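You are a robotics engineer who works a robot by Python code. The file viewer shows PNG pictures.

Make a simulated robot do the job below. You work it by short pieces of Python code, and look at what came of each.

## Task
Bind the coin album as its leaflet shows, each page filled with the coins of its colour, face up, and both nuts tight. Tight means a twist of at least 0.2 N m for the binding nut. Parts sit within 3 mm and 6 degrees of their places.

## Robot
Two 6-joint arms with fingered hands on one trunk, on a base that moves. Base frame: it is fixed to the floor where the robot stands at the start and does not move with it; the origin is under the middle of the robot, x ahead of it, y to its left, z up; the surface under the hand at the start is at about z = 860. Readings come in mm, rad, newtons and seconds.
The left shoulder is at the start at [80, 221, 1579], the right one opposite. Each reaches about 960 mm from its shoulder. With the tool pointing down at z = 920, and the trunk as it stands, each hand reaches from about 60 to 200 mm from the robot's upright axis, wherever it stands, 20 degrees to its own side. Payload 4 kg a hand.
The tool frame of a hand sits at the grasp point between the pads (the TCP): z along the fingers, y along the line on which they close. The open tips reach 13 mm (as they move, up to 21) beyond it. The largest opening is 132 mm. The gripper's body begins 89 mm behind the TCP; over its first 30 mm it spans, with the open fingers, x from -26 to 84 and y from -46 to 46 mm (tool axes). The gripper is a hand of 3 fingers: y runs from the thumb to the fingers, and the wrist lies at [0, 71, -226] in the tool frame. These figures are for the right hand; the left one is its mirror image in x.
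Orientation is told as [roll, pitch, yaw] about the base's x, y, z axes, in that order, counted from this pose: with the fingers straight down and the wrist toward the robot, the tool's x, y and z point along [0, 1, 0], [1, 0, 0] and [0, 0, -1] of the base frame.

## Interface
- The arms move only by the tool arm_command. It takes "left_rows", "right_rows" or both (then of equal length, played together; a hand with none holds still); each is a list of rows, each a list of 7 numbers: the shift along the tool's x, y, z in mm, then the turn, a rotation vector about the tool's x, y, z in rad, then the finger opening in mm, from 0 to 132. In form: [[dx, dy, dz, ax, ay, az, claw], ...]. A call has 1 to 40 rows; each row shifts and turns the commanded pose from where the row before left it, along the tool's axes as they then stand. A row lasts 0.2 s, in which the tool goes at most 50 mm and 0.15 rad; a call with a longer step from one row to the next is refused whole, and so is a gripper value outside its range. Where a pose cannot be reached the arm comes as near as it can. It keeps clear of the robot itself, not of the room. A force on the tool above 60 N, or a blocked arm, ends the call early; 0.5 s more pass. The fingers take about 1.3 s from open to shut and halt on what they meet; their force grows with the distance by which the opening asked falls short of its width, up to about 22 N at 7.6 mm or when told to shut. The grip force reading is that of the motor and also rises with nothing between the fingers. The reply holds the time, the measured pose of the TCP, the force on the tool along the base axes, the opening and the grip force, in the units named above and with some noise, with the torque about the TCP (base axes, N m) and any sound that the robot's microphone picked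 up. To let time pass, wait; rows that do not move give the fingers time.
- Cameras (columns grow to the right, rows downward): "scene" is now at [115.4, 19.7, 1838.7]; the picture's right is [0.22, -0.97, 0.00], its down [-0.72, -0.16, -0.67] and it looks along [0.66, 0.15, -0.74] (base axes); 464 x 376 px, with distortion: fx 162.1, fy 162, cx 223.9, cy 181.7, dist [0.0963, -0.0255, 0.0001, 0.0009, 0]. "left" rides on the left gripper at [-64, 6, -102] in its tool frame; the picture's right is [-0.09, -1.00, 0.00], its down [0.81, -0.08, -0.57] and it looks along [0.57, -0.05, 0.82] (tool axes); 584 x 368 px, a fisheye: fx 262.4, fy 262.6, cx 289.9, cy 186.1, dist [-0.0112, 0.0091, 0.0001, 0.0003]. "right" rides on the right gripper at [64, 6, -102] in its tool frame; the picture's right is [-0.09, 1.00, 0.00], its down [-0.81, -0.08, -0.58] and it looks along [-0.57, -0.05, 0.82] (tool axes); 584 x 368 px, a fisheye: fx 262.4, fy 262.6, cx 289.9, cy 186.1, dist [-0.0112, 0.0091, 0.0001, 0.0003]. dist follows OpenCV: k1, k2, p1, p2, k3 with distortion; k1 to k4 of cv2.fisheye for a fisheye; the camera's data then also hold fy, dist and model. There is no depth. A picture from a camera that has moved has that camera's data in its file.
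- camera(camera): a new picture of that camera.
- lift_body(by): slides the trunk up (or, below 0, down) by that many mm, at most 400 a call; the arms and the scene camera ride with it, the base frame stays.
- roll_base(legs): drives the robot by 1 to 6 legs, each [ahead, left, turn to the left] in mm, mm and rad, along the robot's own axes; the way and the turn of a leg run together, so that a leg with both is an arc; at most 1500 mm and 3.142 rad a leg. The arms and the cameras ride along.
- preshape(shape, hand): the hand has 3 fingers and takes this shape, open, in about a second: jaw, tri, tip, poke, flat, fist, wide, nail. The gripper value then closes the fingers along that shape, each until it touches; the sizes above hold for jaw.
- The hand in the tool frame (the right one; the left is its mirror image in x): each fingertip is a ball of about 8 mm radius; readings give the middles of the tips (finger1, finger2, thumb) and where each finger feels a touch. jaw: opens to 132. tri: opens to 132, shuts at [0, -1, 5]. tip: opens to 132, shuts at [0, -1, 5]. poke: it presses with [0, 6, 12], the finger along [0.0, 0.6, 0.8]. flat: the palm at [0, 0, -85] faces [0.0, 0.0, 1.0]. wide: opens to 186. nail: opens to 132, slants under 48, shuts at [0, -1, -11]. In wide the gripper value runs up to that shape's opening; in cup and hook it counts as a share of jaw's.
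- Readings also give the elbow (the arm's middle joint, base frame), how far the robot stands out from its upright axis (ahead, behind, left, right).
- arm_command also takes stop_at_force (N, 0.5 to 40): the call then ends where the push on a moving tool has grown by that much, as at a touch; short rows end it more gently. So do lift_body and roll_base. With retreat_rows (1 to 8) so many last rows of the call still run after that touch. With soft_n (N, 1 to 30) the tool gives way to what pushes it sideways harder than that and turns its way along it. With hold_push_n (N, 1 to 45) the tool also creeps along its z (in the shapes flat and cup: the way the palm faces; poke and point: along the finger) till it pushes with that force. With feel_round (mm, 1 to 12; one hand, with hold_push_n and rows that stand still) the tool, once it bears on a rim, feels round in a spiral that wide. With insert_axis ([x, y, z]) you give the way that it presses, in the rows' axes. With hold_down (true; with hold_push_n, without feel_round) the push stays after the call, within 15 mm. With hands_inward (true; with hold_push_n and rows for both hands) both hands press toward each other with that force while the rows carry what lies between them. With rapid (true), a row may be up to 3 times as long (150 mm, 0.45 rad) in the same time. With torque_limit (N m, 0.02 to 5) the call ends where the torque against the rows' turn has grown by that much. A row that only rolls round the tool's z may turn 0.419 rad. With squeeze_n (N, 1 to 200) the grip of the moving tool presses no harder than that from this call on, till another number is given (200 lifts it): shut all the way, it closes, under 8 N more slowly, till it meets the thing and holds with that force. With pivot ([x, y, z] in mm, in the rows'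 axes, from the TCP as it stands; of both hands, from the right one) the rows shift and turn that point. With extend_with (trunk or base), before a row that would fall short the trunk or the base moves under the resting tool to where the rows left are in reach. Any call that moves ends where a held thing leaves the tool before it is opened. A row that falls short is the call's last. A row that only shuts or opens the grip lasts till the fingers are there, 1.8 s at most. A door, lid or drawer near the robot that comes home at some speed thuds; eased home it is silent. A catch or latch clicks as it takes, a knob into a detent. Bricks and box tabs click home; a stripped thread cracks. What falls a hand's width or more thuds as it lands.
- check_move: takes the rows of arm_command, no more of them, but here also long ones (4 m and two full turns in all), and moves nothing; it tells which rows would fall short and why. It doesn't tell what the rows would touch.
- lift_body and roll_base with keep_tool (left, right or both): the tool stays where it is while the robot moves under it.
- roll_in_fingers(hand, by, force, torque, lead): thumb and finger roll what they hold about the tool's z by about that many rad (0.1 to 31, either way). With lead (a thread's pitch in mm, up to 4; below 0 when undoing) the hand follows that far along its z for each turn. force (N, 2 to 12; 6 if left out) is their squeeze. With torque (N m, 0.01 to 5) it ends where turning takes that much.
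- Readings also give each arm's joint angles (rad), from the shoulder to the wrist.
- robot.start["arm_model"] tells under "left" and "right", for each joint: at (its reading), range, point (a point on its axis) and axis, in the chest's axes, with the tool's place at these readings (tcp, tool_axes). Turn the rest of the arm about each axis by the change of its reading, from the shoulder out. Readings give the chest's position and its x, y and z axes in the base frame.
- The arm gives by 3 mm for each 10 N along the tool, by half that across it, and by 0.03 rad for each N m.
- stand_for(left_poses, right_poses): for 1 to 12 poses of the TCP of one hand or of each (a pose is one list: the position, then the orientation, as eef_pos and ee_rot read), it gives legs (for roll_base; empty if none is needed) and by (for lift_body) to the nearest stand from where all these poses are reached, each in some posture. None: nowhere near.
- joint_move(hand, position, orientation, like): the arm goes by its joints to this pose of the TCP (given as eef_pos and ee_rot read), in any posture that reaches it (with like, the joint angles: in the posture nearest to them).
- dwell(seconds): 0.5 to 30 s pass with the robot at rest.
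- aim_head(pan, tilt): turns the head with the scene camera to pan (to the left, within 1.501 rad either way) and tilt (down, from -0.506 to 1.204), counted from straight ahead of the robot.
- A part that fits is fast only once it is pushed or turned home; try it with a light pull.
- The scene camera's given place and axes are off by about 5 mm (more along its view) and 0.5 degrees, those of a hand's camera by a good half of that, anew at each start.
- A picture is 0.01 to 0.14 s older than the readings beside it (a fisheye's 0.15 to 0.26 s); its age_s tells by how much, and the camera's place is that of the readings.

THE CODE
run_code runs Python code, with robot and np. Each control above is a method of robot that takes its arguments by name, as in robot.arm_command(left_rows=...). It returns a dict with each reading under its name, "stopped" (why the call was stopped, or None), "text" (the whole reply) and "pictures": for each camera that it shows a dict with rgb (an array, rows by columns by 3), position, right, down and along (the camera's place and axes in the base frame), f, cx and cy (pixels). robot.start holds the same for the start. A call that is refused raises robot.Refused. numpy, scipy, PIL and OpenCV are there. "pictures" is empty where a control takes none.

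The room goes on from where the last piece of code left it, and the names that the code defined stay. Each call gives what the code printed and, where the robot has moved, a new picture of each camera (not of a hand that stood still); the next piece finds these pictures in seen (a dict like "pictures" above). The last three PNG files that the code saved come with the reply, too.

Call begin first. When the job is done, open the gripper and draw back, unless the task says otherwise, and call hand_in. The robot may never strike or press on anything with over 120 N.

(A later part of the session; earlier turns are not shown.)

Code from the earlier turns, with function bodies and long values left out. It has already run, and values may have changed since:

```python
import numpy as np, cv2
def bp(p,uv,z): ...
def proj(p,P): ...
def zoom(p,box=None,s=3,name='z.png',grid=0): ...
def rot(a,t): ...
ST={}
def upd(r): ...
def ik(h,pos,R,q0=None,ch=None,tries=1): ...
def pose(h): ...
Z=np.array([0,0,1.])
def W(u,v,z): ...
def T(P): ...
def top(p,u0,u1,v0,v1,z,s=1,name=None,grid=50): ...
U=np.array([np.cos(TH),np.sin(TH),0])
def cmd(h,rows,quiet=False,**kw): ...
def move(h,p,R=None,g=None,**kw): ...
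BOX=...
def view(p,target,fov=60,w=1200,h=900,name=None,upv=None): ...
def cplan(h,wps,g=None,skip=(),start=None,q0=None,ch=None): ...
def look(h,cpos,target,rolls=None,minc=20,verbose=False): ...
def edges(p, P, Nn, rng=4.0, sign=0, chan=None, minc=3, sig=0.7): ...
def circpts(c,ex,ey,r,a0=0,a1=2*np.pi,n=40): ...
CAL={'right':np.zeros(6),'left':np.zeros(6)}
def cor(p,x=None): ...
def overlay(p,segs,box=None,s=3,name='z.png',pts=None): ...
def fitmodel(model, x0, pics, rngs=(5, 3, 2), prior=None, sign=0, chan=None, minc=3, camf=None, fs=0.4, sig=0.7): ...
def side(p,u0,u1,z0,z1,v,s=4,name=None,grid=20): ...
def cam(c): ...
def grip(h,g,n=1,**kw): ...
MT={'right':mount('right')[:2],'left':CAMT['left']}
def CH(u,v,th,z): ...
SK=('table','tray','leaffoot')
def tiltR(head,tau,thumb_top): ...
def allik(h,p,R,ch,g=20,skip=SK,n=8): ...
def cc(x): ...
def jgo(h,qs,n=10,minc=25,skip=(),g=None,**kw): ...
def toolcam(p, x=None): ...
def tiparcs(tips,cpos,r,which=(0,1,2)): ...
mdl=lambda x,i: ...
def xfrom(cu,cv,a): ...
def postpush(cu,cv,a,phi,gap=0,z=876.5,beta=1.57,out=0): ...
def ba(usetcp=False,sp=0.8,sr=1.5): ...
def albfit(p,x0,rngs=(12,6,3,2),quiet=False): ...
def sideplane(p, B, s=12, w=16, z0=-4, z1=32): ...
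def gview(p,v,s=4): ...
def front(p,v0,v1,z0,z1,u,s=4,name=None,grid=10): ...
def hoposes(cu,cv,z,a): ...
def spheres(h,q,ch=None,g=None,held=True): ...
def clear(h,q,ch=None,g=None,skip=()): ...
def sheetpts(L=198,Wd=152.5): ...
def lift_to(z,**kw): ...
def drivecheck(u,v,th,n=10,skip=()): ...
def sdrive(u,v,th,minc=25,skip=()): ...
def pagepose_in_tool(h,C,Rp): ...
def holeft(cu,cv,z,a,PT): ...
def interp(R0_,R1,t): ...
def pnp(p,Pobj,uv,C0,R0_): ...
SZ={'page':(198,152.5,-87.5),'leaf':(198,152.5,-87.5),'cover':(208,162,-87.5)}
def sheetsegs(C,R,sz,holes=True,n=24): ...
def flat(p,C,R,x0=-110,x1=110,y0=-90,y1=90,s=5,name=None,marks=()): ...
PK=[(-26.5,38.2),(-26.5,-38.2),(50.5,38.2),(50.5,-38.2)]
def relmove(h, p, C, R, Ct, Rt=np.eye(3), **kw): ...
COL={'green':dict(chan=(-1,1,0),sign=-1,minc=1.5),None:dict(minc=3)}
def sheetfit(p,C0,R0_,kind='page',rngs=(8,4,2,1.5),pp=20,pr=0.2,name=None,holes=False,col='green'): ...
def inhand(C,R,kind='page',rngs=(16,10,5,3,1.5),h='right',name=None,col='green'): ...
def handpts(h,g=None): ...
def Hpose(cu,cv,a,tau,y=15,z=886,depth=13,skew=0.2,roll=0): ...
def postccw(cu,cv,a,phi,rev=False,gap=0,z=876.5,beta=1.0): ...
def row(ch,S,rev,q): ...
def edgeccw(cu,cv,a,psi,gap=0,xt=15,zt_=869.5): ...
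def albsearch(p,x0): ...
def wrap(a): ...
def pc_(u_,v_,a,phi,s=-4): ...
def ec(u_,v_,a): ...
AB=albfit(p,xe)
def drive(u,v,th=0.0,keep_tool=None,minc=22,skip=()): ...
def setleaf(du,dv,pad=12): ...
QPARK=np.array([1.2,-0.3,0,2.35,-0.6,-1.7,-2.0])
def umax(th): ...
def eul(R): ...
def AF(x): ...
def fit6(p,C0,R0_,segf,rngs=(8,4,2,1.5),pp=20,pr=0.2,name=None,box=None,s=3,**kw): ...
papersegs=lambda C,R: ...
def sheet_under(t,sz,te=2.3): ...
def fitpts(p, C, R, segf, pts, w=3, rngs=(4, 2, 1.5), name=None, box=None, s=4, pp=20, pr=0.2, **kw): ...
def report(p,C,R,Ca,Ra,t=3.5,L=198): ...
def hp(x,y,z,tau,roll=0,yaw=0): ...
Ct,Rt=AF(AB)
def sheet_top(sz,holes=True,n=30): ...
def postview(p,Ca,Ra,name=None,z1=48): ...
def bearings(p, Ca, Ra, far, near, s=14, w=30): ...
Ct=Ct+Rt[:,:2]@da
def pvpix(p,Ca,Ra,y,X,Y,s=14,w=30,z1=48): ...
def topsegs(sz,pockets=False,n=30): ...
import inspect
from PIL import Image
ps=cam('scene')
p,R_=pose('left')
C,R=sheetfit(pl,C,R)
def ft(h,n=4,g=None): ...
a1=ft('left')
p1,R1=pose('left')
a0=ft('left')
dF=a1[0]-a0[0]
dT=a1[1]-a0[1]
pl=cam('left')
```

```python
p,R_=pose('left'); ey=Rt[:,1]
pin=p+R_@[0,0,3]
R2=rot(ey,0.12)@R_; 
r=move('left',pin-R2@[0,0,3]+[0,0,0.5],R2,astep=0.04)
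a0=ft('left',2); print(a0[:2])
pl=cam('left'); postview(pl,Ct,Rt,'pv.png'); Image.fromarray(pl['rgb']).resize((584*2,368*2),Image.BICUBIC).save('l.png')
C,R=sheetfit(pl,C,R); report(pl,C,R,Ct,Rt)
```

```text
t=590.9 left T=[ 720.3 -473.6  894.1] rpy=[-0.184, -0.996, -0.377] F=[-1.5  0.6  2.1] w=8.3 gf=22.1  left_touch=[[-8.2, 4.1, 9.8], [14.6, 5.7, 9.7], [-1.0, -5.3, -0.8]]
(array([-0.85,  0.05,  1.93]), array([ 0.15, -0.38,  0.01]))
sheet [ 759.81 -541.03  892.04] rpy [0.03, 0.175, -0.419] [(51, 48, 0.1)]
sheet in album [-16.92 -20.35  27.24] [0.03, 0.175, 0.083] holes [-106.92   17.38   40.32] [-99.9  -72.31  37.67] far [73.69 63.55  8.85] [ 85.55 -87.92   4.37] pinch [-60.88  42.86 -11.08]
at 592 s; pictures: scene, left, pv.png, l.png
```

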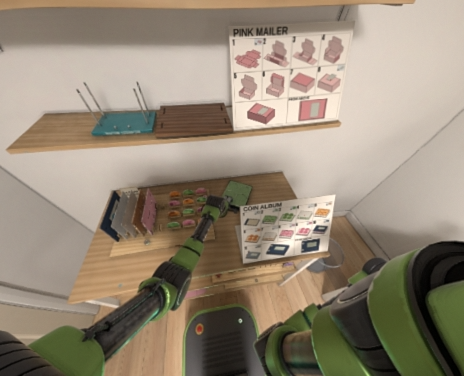

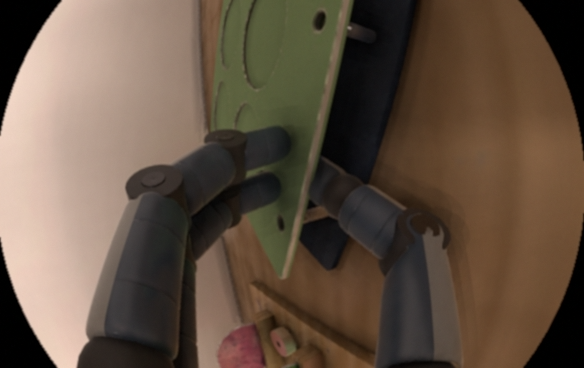

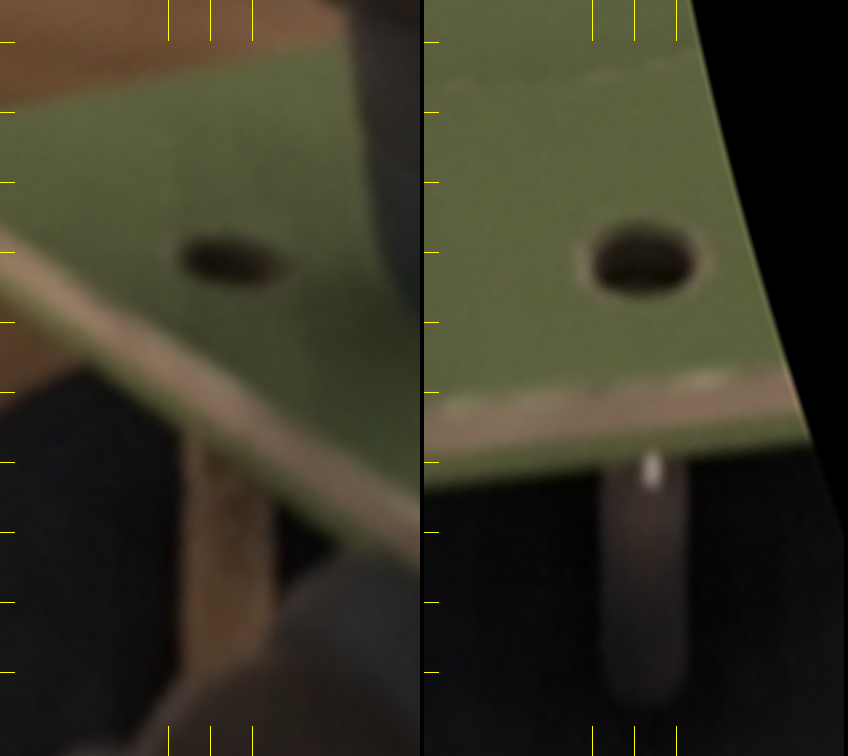

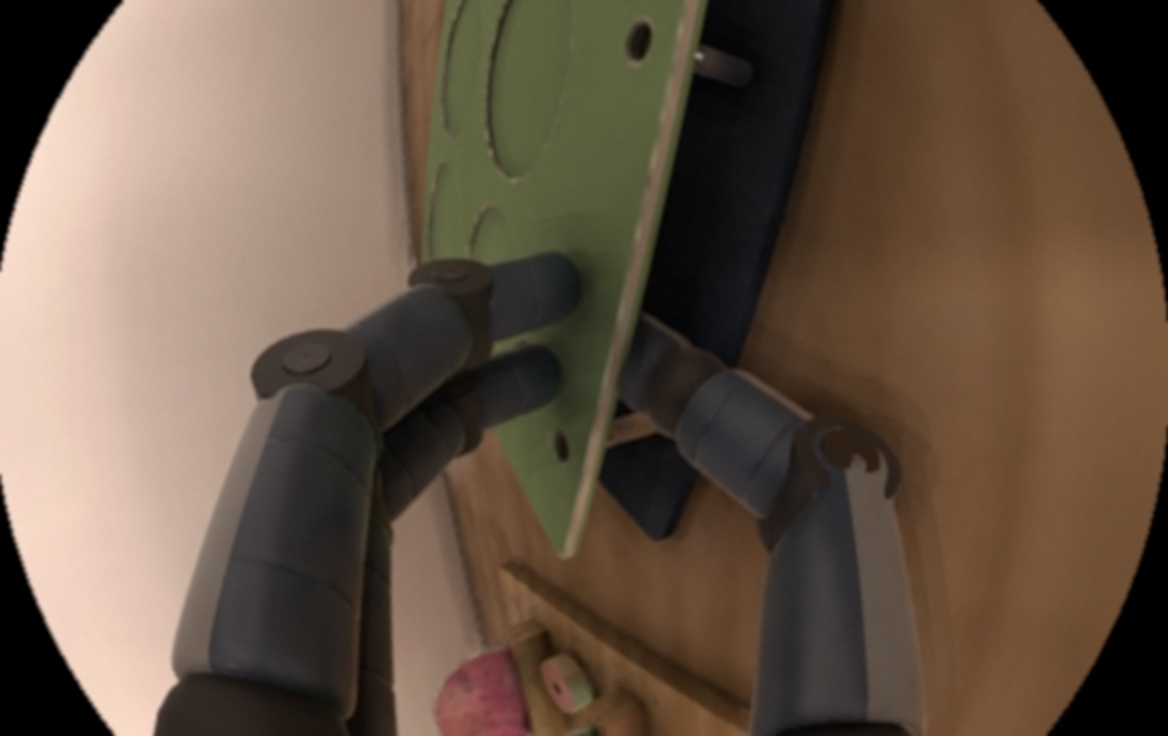

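```python
p,R_=pose('left')
r=cmd('left',[list(R_.T@np.array([0,0,-1.5]))+[0,0,0,0]]*4,stop_at_force=3)
a1=ft('left',2); print(a1[:2],Rt.T@(a1[0]-a0[0]),Rt.T@(a1[1]-a0[1]),T(pose('left')[0]))
pl=cam('left'); postview(pl,Ct,Rt,'pv.png'); Image.fromarray(pl['rgb']).resize((584*2,368*2),Image.BICUBIC).save('l.png')
```

```text
t=593.2 left T=[ 719.2 -472.9  887.6] rpy=[-0.184, -0.999, -0.376] F=[-0.2 -1.1  3.6] w=8.4 gf=22.3  left_touch=[[-8.1, 5.1, 11.4], [15.1, 6.8, 10.7], [-1.2, -5.1, -0.9]]
(array([-0.6 , -0.54,  3.21]), array([ 0.18, -0.47,  0.02])) [ 0.18 -0.61  1.28] [ 0.02 -0.1   0.01] [ 719.23 -472.92  887.5 ]
at 594 s; pictures: scene, left, pv.png, l.png
```

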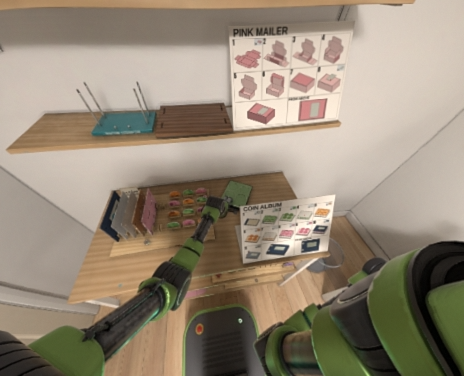

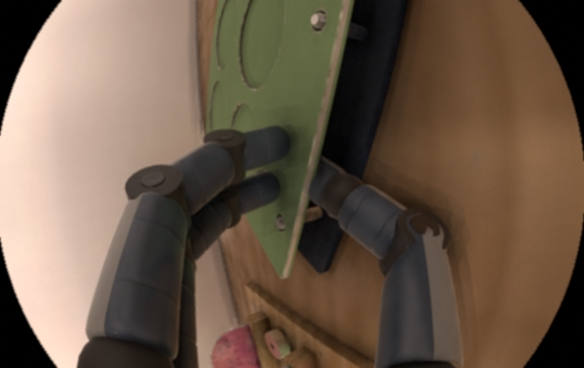

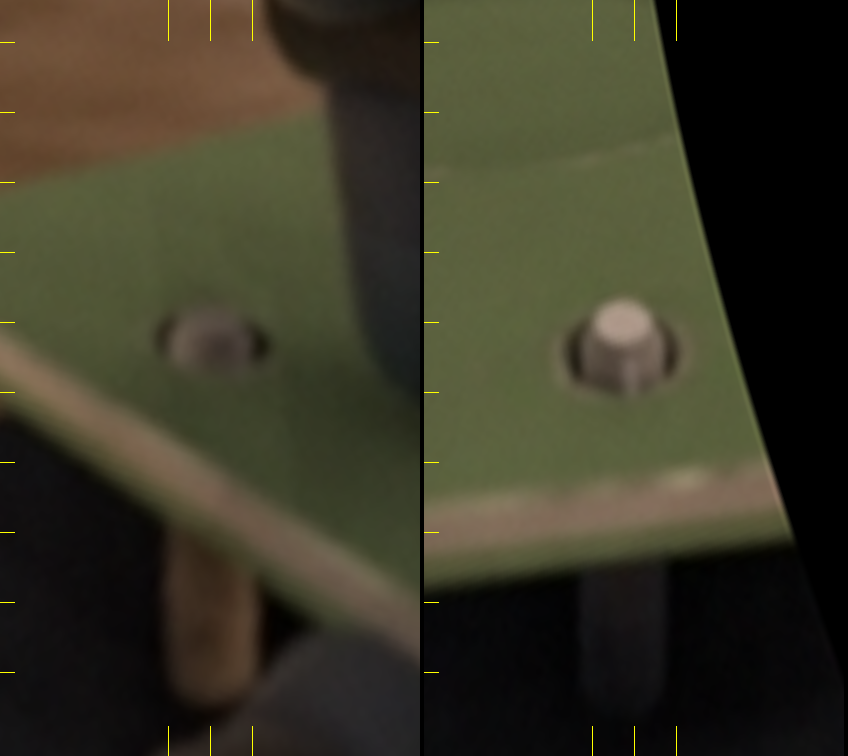

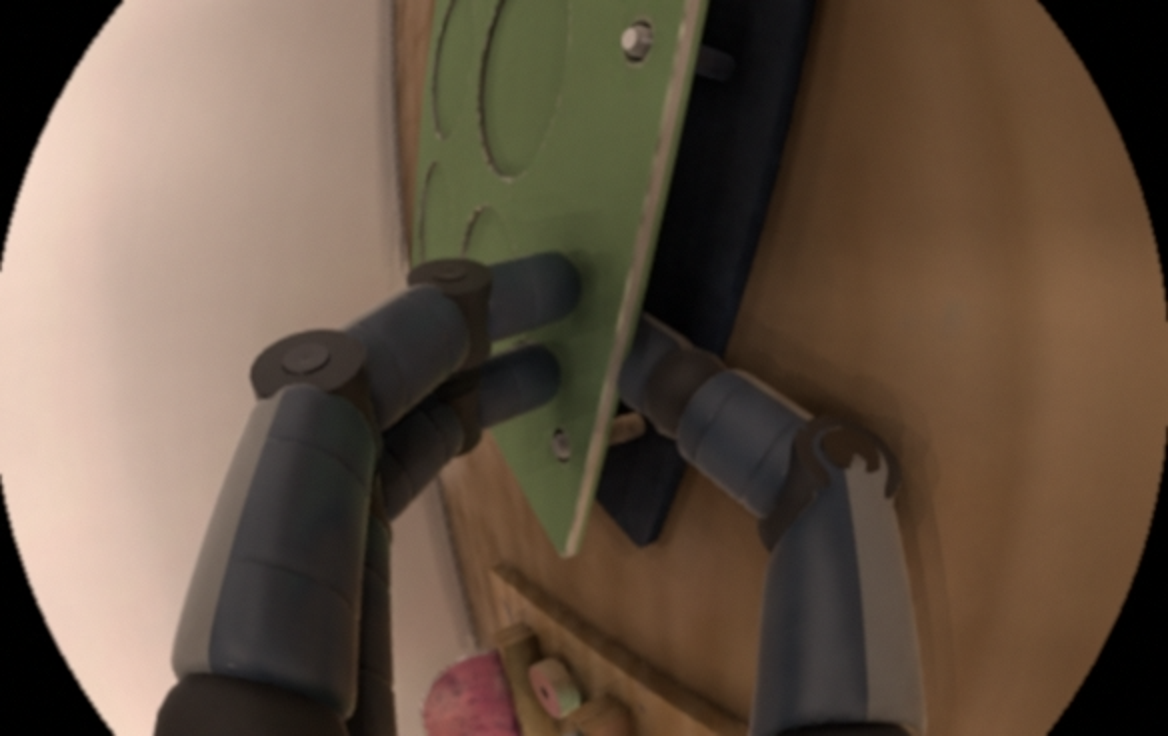

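```python
HGOOD=pose('left')
grip('left',15,2)
print(ft('left',1)[:2])
p,R_=pose('left'); ex=Rt[:,0]
r=cmd('left',[list(R_.T@(-ex*3))+[0,0,0,15]]*10,stop_at_force=6)
pl=cam('left'); Image.fromarray(pl['rgb']).resize((584*2,368*2),Image.BICUBIC).save('l.png')
print(r['text'][-400:])
```

```text
t=595.1 left T=[ 720.3 -473.3  886.4] rpy=[-0.186, -0.989, -0.374] F=[ 0.4 -0.3  1.7] w=13.8 gf=0.1  left_touch=[None, None, [-0.4, -19.4, -2.2]]
(array([ 0.49, -0.03,  0.29]), array([-0.01, -0.01,  0.01]))
t=598.1 left T=[ 694.1 -460.1  888.7] rpy=[-0.186, -0.991, -0.374] F=[-0.1 -0.1  0.6] w=14.7 gf=0.0 
bow: [377.6, -334.4, 1078.9]
left joints allow a turn about the tool's z of: [2.967, -2.967]
trunk travel left (down, up): [-702.0, 138.0]
robot x, y, heading: [247.5, -242.4, 0.616]
stands out: [665.0, 290.0, 317.0, 558.0]
chest position: [248.1, -244.0, 1450.2]
chest axes: [[0.8172, 0.5763, -0.0015], [-0.5763, 0.8172, 0.0008], [0.0017, 0.0002, 1.0]]
head pan, tilt: [-0.15, 0.848]
stops so far: 1
at 598 s; pictures: scene, left, l.png
```

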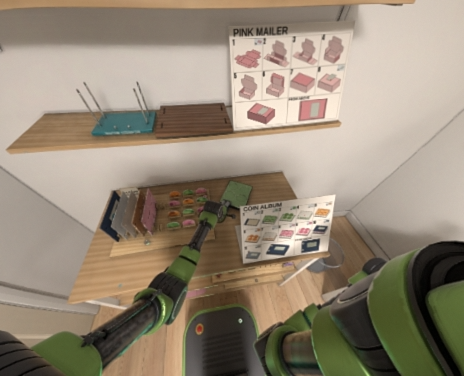

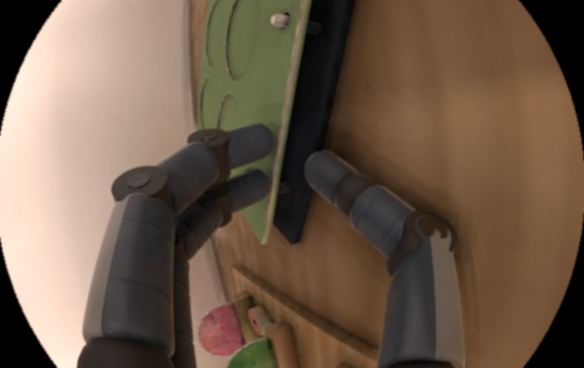

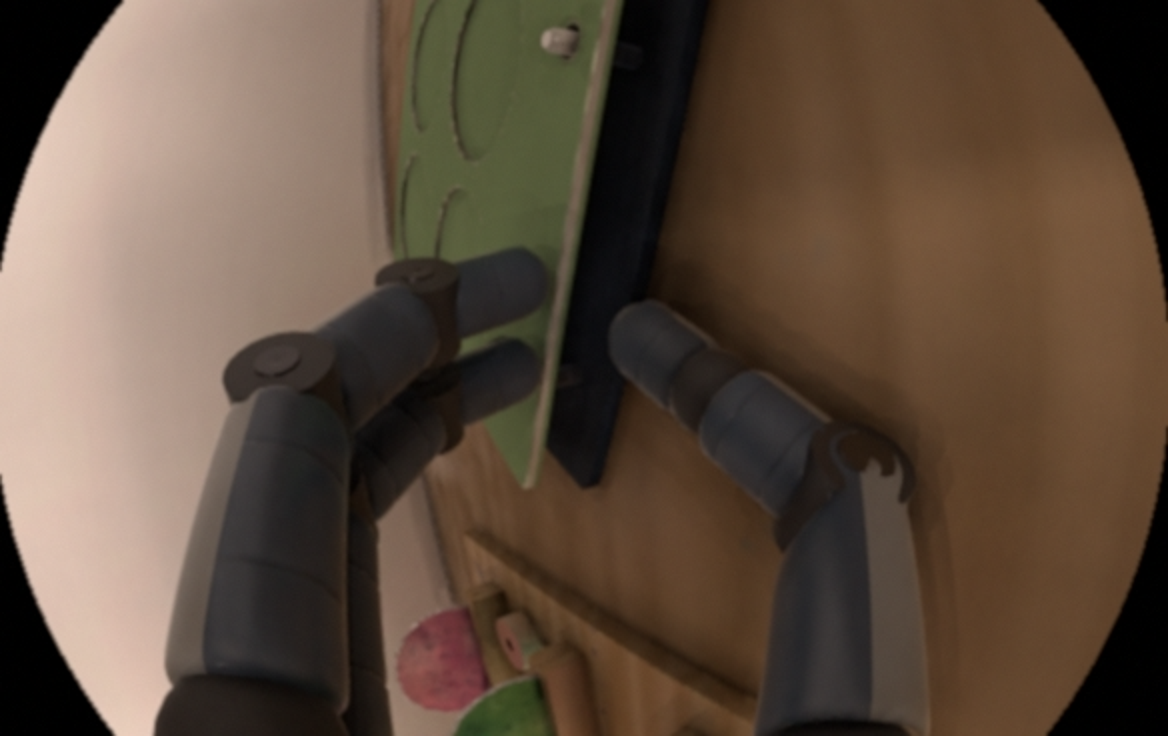

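```python
p,R_=pose('left'); ex,ey=Rt[:,0],Rt[:,1]
move('left',p-ex*8+[0,0,45],R_,g=0)
a_=AB[3]
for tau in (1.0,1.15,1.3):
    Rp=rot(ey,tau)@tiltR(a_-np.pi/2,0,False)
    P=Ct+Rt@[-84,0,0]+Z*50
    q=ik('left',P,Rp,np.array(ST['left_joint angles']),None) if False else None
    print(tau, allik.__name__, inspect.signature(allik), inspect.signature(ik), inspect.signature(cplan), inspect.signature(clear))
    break
print(BOX.keys())
```

```text
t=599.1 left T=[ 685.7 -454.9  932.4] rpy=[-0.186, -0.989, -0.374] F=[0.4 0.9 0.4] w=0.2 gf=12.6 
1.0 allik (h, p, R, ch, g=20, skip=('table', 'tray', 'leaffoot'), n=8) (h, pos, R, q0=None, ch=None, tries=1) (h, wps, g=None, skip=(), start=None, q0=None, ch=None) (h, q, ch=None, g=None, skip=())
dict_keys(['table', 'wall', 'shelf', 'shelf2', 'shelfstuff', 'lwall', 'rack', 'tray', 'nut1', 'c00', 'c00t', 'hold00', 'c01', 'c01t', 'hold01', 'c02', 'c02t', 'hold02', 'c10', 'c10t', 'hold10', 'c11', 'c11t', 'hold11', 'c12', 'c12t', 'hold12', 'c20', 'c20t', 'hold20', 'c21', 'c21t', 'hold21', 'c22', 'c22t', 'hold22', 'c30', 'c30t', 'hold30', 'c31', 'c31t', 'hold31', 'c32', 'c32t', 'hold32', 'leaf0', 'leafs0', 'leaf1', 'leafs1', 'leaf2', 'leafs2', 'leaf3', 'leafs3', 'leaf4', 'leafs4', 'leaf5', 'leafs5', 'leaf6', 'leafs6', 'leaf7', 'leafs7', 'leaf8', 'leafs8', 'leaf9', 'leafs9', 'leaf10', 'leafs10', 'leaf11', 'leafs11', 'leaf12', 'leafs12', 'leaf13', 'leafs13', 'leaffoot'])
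at 599 s; pictures: scene, left
```

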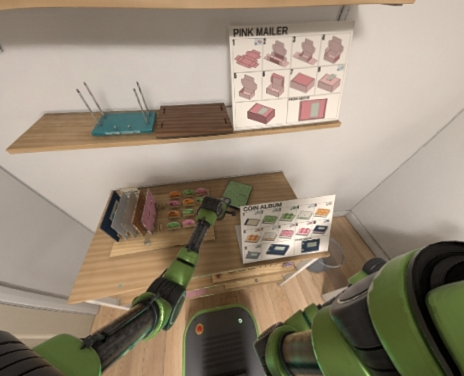

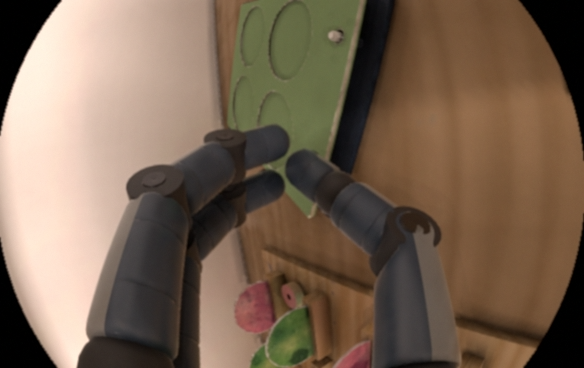

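```python
q0=np.array(ST['left_joint angles'])
for tau in (0.75,0.85,1.0,1.15):
    Rp=rot(ey,tau)@tiltR(a_-np.pi/2,0,False)
    P=Ct+Rt@[-84,0,0]+Z*45
    print(tau,cplan('left',[(P,Rp),(P-Z*25,Rp)],g=0,skip=SK))
```

```text
0.75 {'err': np.float64(0.0), 'margin': np.float64(0.54), 'clear': (31.1, 'leaf13', 30), 'q': array([-0.58,  0.54,  0.  ,  0.97, -0.01, -1.39,  0.08]), 'jump': np.float64(0.2)}
0.85 {'err': np.float64(0.0), 'margin': np.float64(0.46), 'clear': (33.1, 'leaf13', 29), 'q': array([-0.58,  0.62,  0.  ,  0.87,  0.  , -1.46,  0.08]), 'jump': np.float64(0.26)}
1.0 {'err': np.float64(0.0), 'margin': np.float64(0.38), 'clear': (36.1, 'leaf13', 29), 'q': array([-0.58,  0.77,  0.  ,  0.63,  0.01, -1.53,  0.07]), 'jump': np.float64(0.31)}
1.15 {'err': np.float64(8.7), 'margin': np.float64(0.18), 'clear': (47.1, 'leaf13', 29), 'q': array([-0.57,  0.99,  0.  ,  0.21,  0.02, -1.45,  0.07]), 'jump': np.float64(0.65)}
at 599 s; pictures: none, as the robot has not moved
```

```python
Rp=rot(ey,0.85)@tiltR(a_-np.pi/2,0,False)
def tippose(Pt,R,tip=(0,-9,4)): return Pt+Z*8-R@np.array(tip)
P=tippose(Ct+Rt@[-84,0,30],Rp)
move('left',P,Rp,g=0)
pl=cam('left'); postview(pl,Ct,Rt,'pv0.png')
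r=cmd('left',[list(Rp.T@np.array([0,0,-2.]))+[0,0,0,0]]*14,stop_at_force=5)
print(T(pose('left')[0]+Rp@[0,-9,4])-[0,0,8+864.8])
pl=cam('left'); postview(pl,Ct,Rt,'pv.png'); Image.fromarray(pl['rgb']).resize((584*2,368*2),Image.BICUBIC).save('l.png')
```

```text
t=600.6 left T=[ 715.6 -494.2  912.1] rpy=[-0.001, -0.721, -0.5] F=[-0.1 -0.4 -0.1] w=0.2 gf=21.9 
t=603.7 left T=[ 716.2 -493.9  883.1] rpy=[-0.001, -0.721, -0.5] F=[0.5 0.6 0.4] w=0.2 gf=21.9 
[ 712.55 -491.91    1.36]
at 604 s; pictures: scene, left, pv0.png, pv.png, l.png
```

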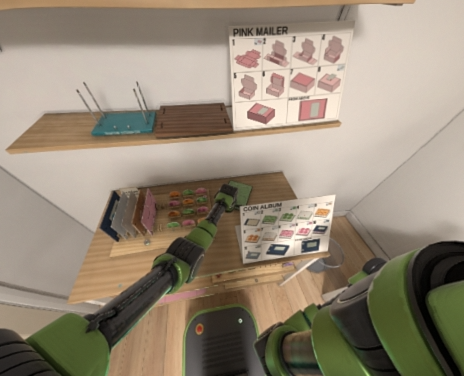

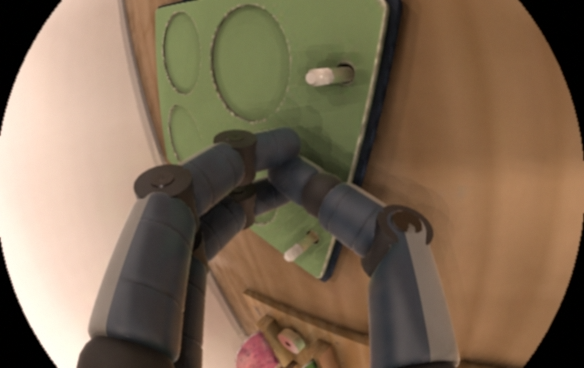

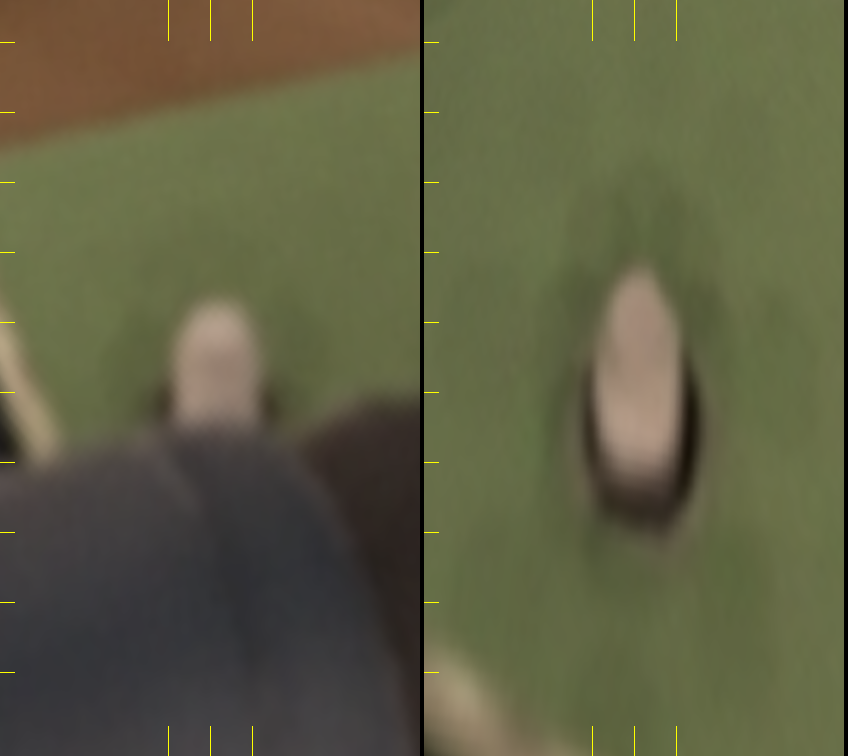

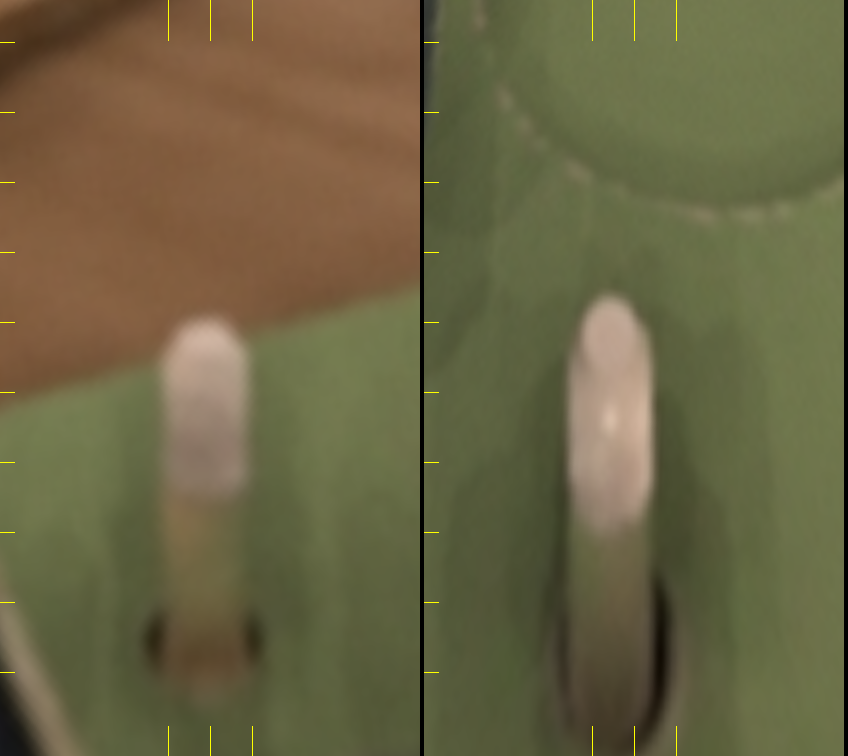

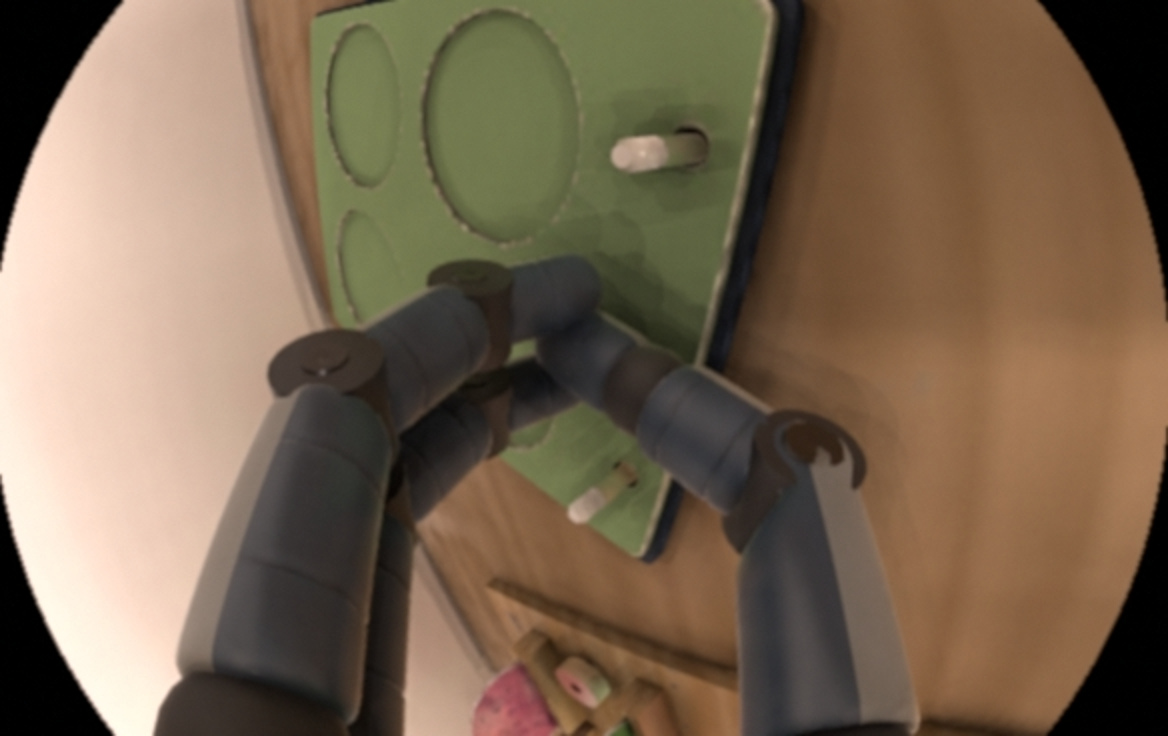

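```python
p,R_=pose('left')
move('left',p+Z*70-ex*10,R_,g=30)
pl=cam('left')
C,R=sheetfit(pl,Ct+Z*3.5,Rt,name='fit.png'); print(Rt.T@(C-Ct))
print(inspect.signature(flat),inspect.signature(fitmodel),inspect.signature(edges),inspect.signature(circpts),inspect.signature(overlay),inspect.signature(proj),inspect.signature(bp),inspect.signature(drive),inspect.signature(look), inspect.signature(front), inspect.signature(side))
ch=CH(62,-341,0,1450); q=np.array(ST['left_joint angles'])
print(ik('left',*pose('left'),q,ch)); print(clear('left',q,ch,20,SK)); print(COL,SZ,PK)
```

```text
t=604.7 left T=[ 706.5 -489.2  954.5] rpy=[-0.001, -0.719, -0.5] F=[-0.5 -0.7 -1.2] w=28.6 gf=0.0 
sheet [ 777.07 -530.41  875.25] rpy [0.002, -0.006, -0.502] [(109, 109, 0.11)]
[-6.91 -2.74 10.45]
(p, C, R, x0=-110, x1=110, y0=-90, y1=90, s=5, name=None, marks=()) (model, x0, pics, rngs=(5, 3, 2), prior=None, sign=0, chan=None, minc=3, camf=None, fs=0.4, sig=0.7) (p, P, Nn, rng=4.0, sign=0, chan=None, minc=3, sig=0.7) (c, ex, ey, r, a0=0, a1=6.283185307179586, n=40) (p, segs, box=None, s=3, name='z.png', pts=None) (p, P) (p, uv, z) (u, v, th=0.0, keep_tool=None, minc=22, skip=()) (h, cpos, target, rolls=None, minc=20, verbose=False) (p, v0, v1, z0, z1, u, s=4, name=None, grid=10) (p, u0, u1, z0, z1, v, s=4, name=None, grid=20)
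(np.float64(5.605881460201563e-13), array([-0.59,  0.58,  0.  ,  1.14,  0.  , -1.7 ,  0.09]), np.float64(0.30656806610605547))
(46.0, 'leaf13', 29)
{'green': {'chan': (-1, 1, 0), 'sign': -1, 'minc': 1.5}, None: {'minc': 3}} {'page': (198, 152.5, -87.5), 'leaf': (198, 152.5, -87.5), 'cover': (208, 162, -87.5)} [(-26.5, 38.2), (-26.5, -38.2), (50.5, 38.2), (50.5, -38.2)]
at 605 s; pictures: scene, left, fit.png
```

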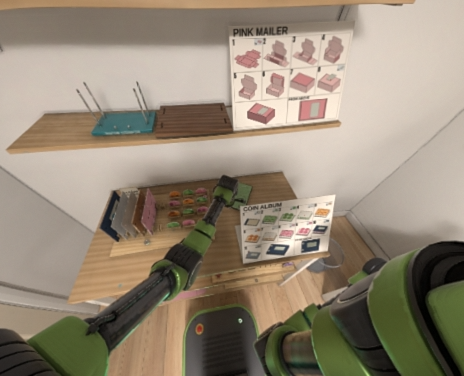

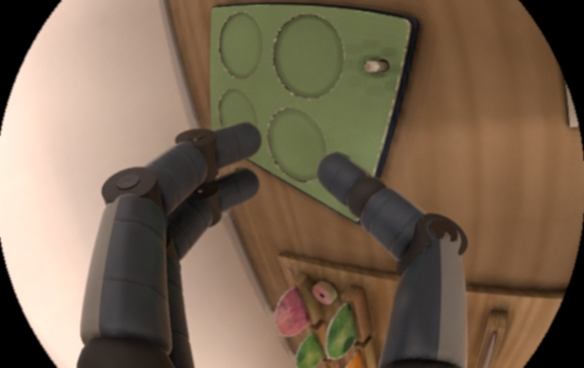

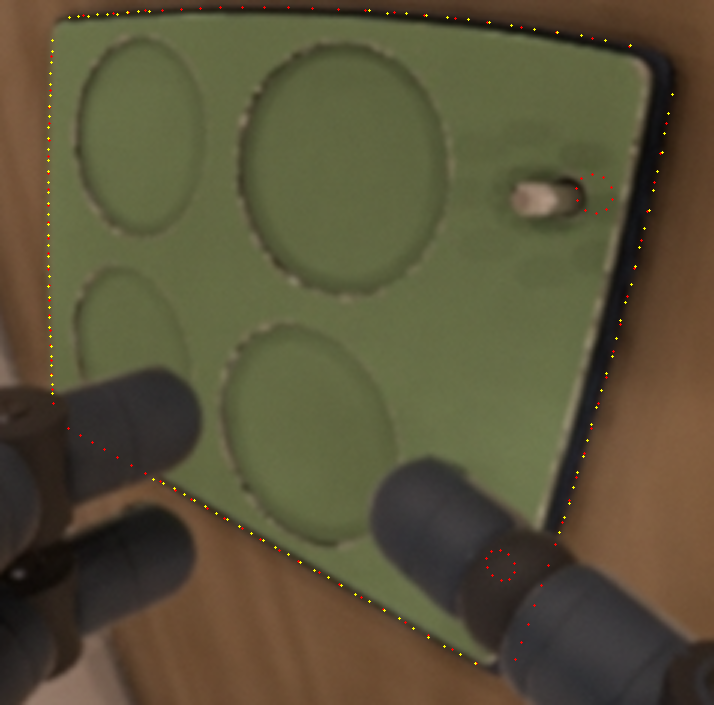

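```python
import cv2
def flatv(p,C,R,x0=-115,x1=115,y0=-92,y1=92,s=5,name=None,circs=(),rects=(),gain=1.0):
    pc=cor(p)
    xs=x0+(np.arange(int((x1-x0)*s))+.5)/s; ys=y1-(np.arange(int((y1-y0)*s))+.5)/s
    X,Y=np.meshgrid(xs,ys); P=C+X[...,None]*R[:,0]+Y[...,None]*R[:,1]
    uv=proj(pc,P.reshape(-1,3)).reshape(X.shape+(2,)).astype(np.float32)
    im=cv2.remap(pc['rgb'],uv[...,0],uv[...,1],cv2.INTER_CUBIC)
    im=np.clip(im*float(gain),0,255).astype(np.uint8)
    f=lambda x,y:(int(round((x-x0)*s-.5)),int(round((y1-y)*s-.5)))
    for (x,y,r) in circs:
        for t in np.linspace(0,2*np.pi,int(max(12,r*1.2)),endpoint=False): cv2.circle(im,f(x+r*np.cos(t),y+r*np.sin(t)),1,(255,255,0),-1)
    for (L,H) in rects:
        for t in np.linspace(-.5,.5,25):
            for (x,y) in ((t*L,H/2),(t*L,-H/2),(L/2,t*H),(-L/2,t*H)): cv2.circle(im,f(x,y),1,(255,0,0),-1)
    if name: Image.fromarray(im).save(name)
    return im
PKC=[(x,y,32.25) for x,y in PK]+[(-87.5,45,4),(-87.5,-45,4)]
flatv(pl,Ct+Z*3.5,Rt,name='f.png',circs=PKC,rects=[(198,152.5)],gain=1.3);
```

```text
at 605 s; pictures: f.png
```

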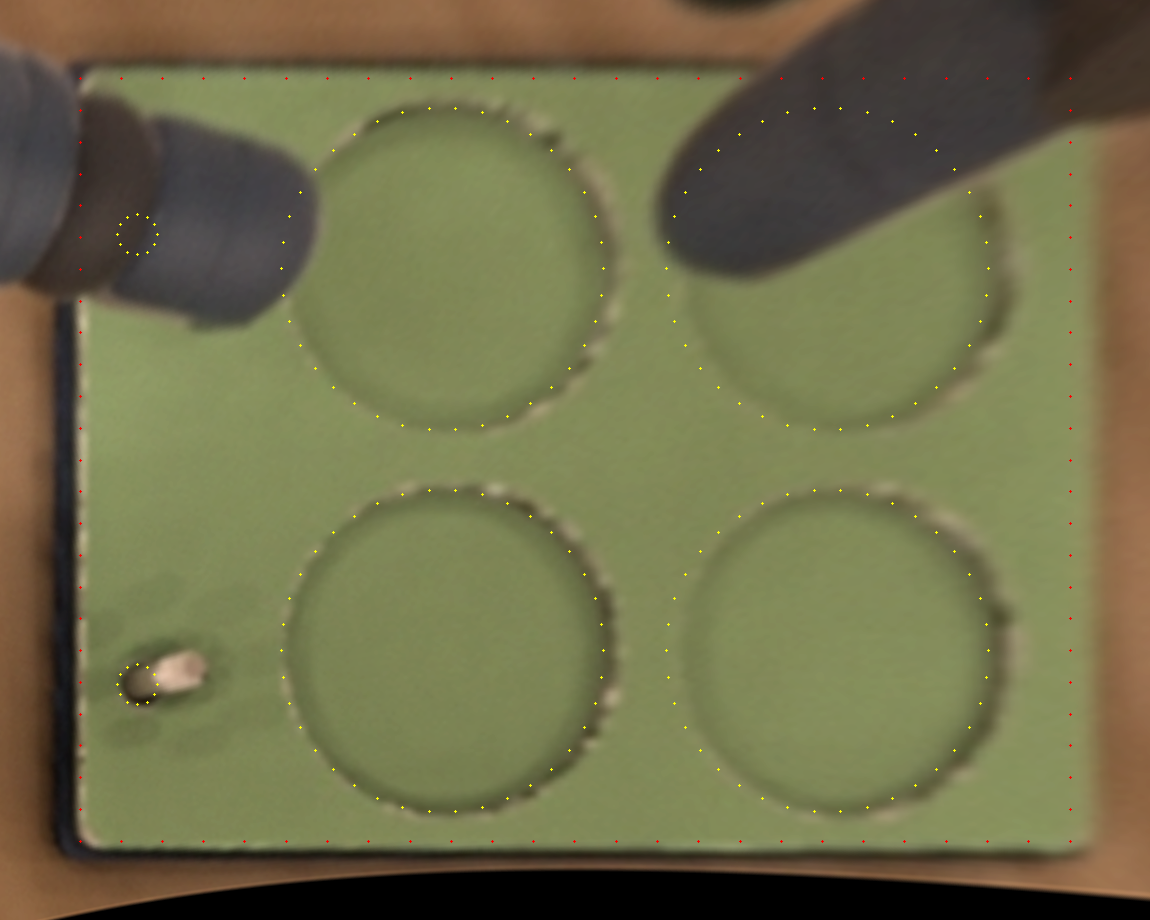

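```python
BOX['album']=None; del BOX['album']
print(BOX['c00'],BOX['c00t'],BOX['hold00'],CAL, MT['left'])
Cc=Ct+Z*3.5
cands=[]
for head,tau,roll,dist in [(-0.5,0.85,0,190),(-0.5,0.85,0,260),(-0.9,0.5,0.0,200),(-1.2,0.7,0.4,180),(-1.3,0.9,-0.4,200),(-0.8,0.9,0.7,170),(-0.5,0.5,-0.5,200),(-1.5,0.6,0,220),(-0.9,1.0,0,150),(-0.6,0.4,0.5,200)]:
    Rr=tiltR(head,tau,False)@rot([0,0,1],roll)
    c,M=MT['left']; al=Rr@np.array([0.57,-0.05,0.82]); dn=Rr@np.array([0.81,-0.08,-0.57])
    d=al*np.cos(0.25)-dn*np.sin(0.25)
    P=Cc-d*dist-Rr@c
    res=cplan('left',[(P,Rr)],g=90,skip=())
    print(head,tau,roll,dist,T(P),res['err'],res['margin'],res['clear'],res['jump'])
    cands.append((P,Rr))
```

```text
([610.5, -182, 860], [616.5, -118, 920]) ([610.5, -174, 860], [616.5, -126, 934]) ([605.5, -187, 860], [621.5, -113, 892]) {'right': array([-0.13, -0.65,  0.88,  0.61,  1.91, -3.49]), 'left': array([ 2.32, -0.23,  8.15, -5.36,  0.73,  2.27])} (array([ -64.75,    6.52, -101.56]), array([[-0.09,  0.81,  0.57],
       [-1.  , -0.08, -0.05],
       [ 0.  , -0.58,  0.82]]))
-0.5 0.85 0 190 [ 738.59 -508.69  924.83] 0.0 0.4 (18.1, 'table', 2) 0.2
-0.5 0.85 0 260 [ 690.17 -510.3   975.36] 0.0 0.25 (33.8, 'leaf13', 12) 0.03
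-0.9 0.5 0.0 200 [ 733.13 -475.72  908.62] 0.0 0.42 (-8.0, 'table', 2) 0.17
-1.2 0.7 0.4 180 [ 767.46 -482.6   910.82] 0.0 0.37 (2.2, 'table', 2) 0.17
-1.3 0.9 -0.4 200 [ 765.23 -482.67  936.22] 17.7 0.18 (37.2, 'table', 2) 0.35
-0.8 0.9 0.7 170 [ 764.06 -503.41  914.52] 0.0 0.35 (17.4, 'table', 2) 0.13
-0.5 0.5 -0.5 200 [ 716.85 -500.47  911.07] 0.0 0.4 (-0.2, 'table', 2) 0.13
-1.5 0.6 0 220 [ 765.71 -446.27  926.99] 3.8 0.18 (11.5, 'c22t', 14) 0.42
-0.9 1.0 0 150 [ 779.63 -506.02  899.73] 30.5 0.18 (5.8, 'table', 2) 0.47
-0.6 0.4 0.5 200 [ 715.74 -489.86  898.49] 0.0 0.42 (-11.0, 'table', 5) 0.17
at 605 s; pictures: none, as the robot has not moved
```

```python
CU=[613.5,682,751,820]; CV=[-150,-232,-314]; CZ=902; CRAD=31
def pickpose(cu,cv,beta,rp=22,cz=CZ,lean=0):
    z=W(0,-np.sin(beta),-np.cos(beta)); y=-U
    R=np.c_[np.cross(y,z),y,z]
    R=rot(R[:,0],lean)@R
    return W(cu,cv,cz)-z*rp-R@[0,0,4],R
def placepose(Pk,head,tau,L=53,rk=31.5):
    d=W(np.cos(head),np.sin(head),0); R=tiltR(head,tau,False)
    return Pk+d*rk-R[:,2]*(L+4),R
print(W(1,0,0),U)
PKW=[Ct+Rt@[x,y,1.5] for x,y in PK]
def best(h,P,R,ch,seeds,skip,g=12):
    out=None
    for s in seeds:
        e,q,m=ik(h,P,R,np.array(s,float),ch)
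        if e<0.5:
            c=clear(h,q,ch,g,skip)
            if out is None or min(m*100,c[0])>min(out[1]*100,out[2][0]): out=(q,m,c)
    return out
seedsP=[[-0.3,0.5,0,1.1,0,-1.0,2.6],[-0.3,0.5,0,1.1,0,-1.0,-2.6]]
seedsL=[[-0.58,0.6,0,0.87,0,-1.46,0.08]]
for st in [(62,-341,0,1330),(62,-341,-0.25,1330),(62,-300,-0.3,1300),(62,-380,0,1300)]:
    ch=CH(*st); print('stand',st,'right',clear('right',np.array(QPARK),ch,30,()))
    for k,Pk in enumerate(PKW):
        for head in (-0.75,-0.95):
            o=best('left',*placepose(Pk,head,0.65),ch,seedsL,SK)
            print('  pocket',k,head,None if o is None else (np.round(o[0],2).tolist(),round(o[1],2),o[2]))
```

```text
[0.82 0.58 0.  ] [0.82 0.58 0.  ]
stand (62, -341, 0, 1330) right (117.4, 'table', 4)
  pocket 0 -0.75 ([-0.46, 0.62, 0.0, 1.19, 0.07, -1.6, -0.28], np.float64(0.41), (36.8, 'c12', 19))
  pocket 0 -0.95 ([-0.41, 0.66, 0.0, 1.12, 0.12, -1.59, -0.52], np.float64(0.41), (31.7, 'c12t', 19))
  pocket 1 -0.75 ([-0.59, 0.62, 0.0, 1.19, 0.04, -1.59, -0.16], np.float64(0.42), (35.3, 'leaf13', 29))
  pocket 1 -0.95 ([-0.54, 0.65, 0.0, 1.14, 0.09, -1.59, -0.4], np.float64(0.42), (58.8, 'leaf13', 29))
  pocket 2 -0.75 ([-0.46, 0.94, 0.0, 0.59, 0.07, -1.33, -0.3], np.float64(0.56), (69.4, 'c22', 19))
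  pocket 2 -0.95 ([-0.42, 1.06, 0.0, 0.35, 0.12, -1.23, -0.56], np.float64(0.32), (59.9, 'c22', 19))
  pocket 3 -0.75 ([-0.58, 0.95, 0.0, 0.57, 0.04, -1.31, -0.18], np.float64(0.54), (34.0, 'leaf13', 27))
  pocket 3 -0.95 ([-0.54, 1.04, 0.0, 0.41, 0.1, -1.25, -0.44], np.float64(0.37), (56.2, 'leaf13', 27))
stand (62, -341, -0.25, 1330) right (204.1, 'other', 40)
  pocket 0 -0.75 ([-0.21, 0.45, 0.0, 1.47, 0.07, -1.71, -0.28], np.float64(0.29), (36.8, 'c12', 19))
  pocket 0 -0.95 ([-0.16, 0.48, 0.0, 1.42, 0.12, -1.71, -0.52], np.float64(0.29), (31.7, 'c12t', 19))
  pocket 1 -0.75 ([-0.35, 0.46, 0.0, 1.46, 0.03, -1.7, -0.14], np.float64(0.3), (38.8, 'leaf12', 29))
  pocket 1 -0.95 ([-0.3, 0.48, 0.0, 1.43, 0.09, -1.7, -0.38], np.float64(0.3), (61.6, 'leaf13', 29))
  pocket 2 -0.75 ([-0.21, 0.68, 0.0, 1.08, 0.06, -1.55, -0.28], np.float64(0.45), (69.4, 'c22', 19))
  pocket 2 -0.95 ([-0.17, 0.72, 0.0, 1.01, 0.11, -1.54, -0.52], np.float64(0.47), (59.9, 'c22', 19))
  pocket 3 -0.75 ([-0.34, 0.69, 0.0, 1.07, 0.04, -1.54, -0.16], np.float64(0.46), (39.7, 'leaf13', 27))
  pocket 3 -0.95 ([-0.29, 0.72, 0.0, 1.02, 0.09, -1.53, -0.4], np.float64(0.47), (59.4, 'leaf13', 27))
stand (62, -300, -0.3, 1300) right (204.1, 'other', 40)
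  pocket 0 -0.75 ([-0.22, 0.49, 0.0, 1.49, 0.05, -1.77, -0.21], np.float64(0.23), (36.8, 'c12', 19))
  pocket 0 -0.95 ([-0.17, 0.52, 0.0, 1.45, 0.11, -1.77, -0.45], np.float64(0.23), (31.7, 'c12t', 19))
  pocket 1 -0.75 ([-0.36, 0.51, 0.0, 1.46, 0.02, -1.76, -0.08], np.float64(0.25), (43.7, 'leaf13', 30))
  pocket 1 -0.95 ([-0.31, 0.53, 0.0, 1.44, 0.08, -1.76, -0.32], np.float64(0.25), (67.3, 'leaf13', 29))
  pocket 2 -0.75 ([-0.22, 0.72, 0.0, 1.1, 0.05, -1.61, -0.22], np.float64(0.4), (69.4, 'c22', 19))
  pocket 2 -0.95 ([-0.17, 0.76, 0.0, 1.04, 0.1, -1.6, -0.46], np.float64(0.41), (59.9, 'c22', 19))
  pocket 3 -0.75 ([-0.34, 0.74, 0.0, 1.07, 0.03, -1.59, -0.1], np.float64(0.42), (49.5, 'leaf13', 27))
  pocket 3 -0.95 ([-0.3, 0.76, 0.0, 1.02, 0.08, -1.58, -0.34], np.float64(0.43), (69.2, 'leaf13', 27))
stand (62, -380, 0, 1300) right (115.2, 'table', 7)
  pocket 0 -0.75 ([-0.4, 0.59, 0.0, 1.34, 0.08, -1.72, -0.33], np.float64(0.29), (36.8, 'c12', 19))
  pocket 0 -0.95 ([-0.35, 0.63, 0.0, 1.27, 0.13, -1.71, -0.57], np.float64(0.3), (31.7, 'c12t', 19))
  pocket 1 -0.75 ([-0.53, 0.58, 0.0, 1.35, 0.05, -1.71, -0.21], np.float64(0.29), (33.8, 'leaf12', 29))
  pocket 1 -0.95 ([-0.48, 0.61, 0.0, 1.3, 0.1, -1.71, -0.44], np.float64(0.3), (57.0, 'leaf13', 29))
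  pocket 2 -0.75 ([-0.41, 0.85, 0.0, 0.87, 0.08, -1.51, -0.34], np.float64(0.5), (69.4, 'c22', 19))
  pocket 2 -0.95 ([-0.37, 0.91, 0.0, 0.75, 0.12, -1.47, -0.58], np.float64(0.53), (59.9, 'c22', 19))
  pocket 3 -0.75 ([-0.53, 0.84, 0.0, 0.89, 0.05, -1.51, -0.22], np.float64(0.5), (29.3, 'leaf13', 27))
  pocket 3 -0.95 ([-0.48, 0.88, 0.0, 0.8, 0.1, -1.49, -0.46], np.float64(0.52), (49.3, 'leaf13', 27))
at 605 s; pictures: none, as the robot has not moved
```

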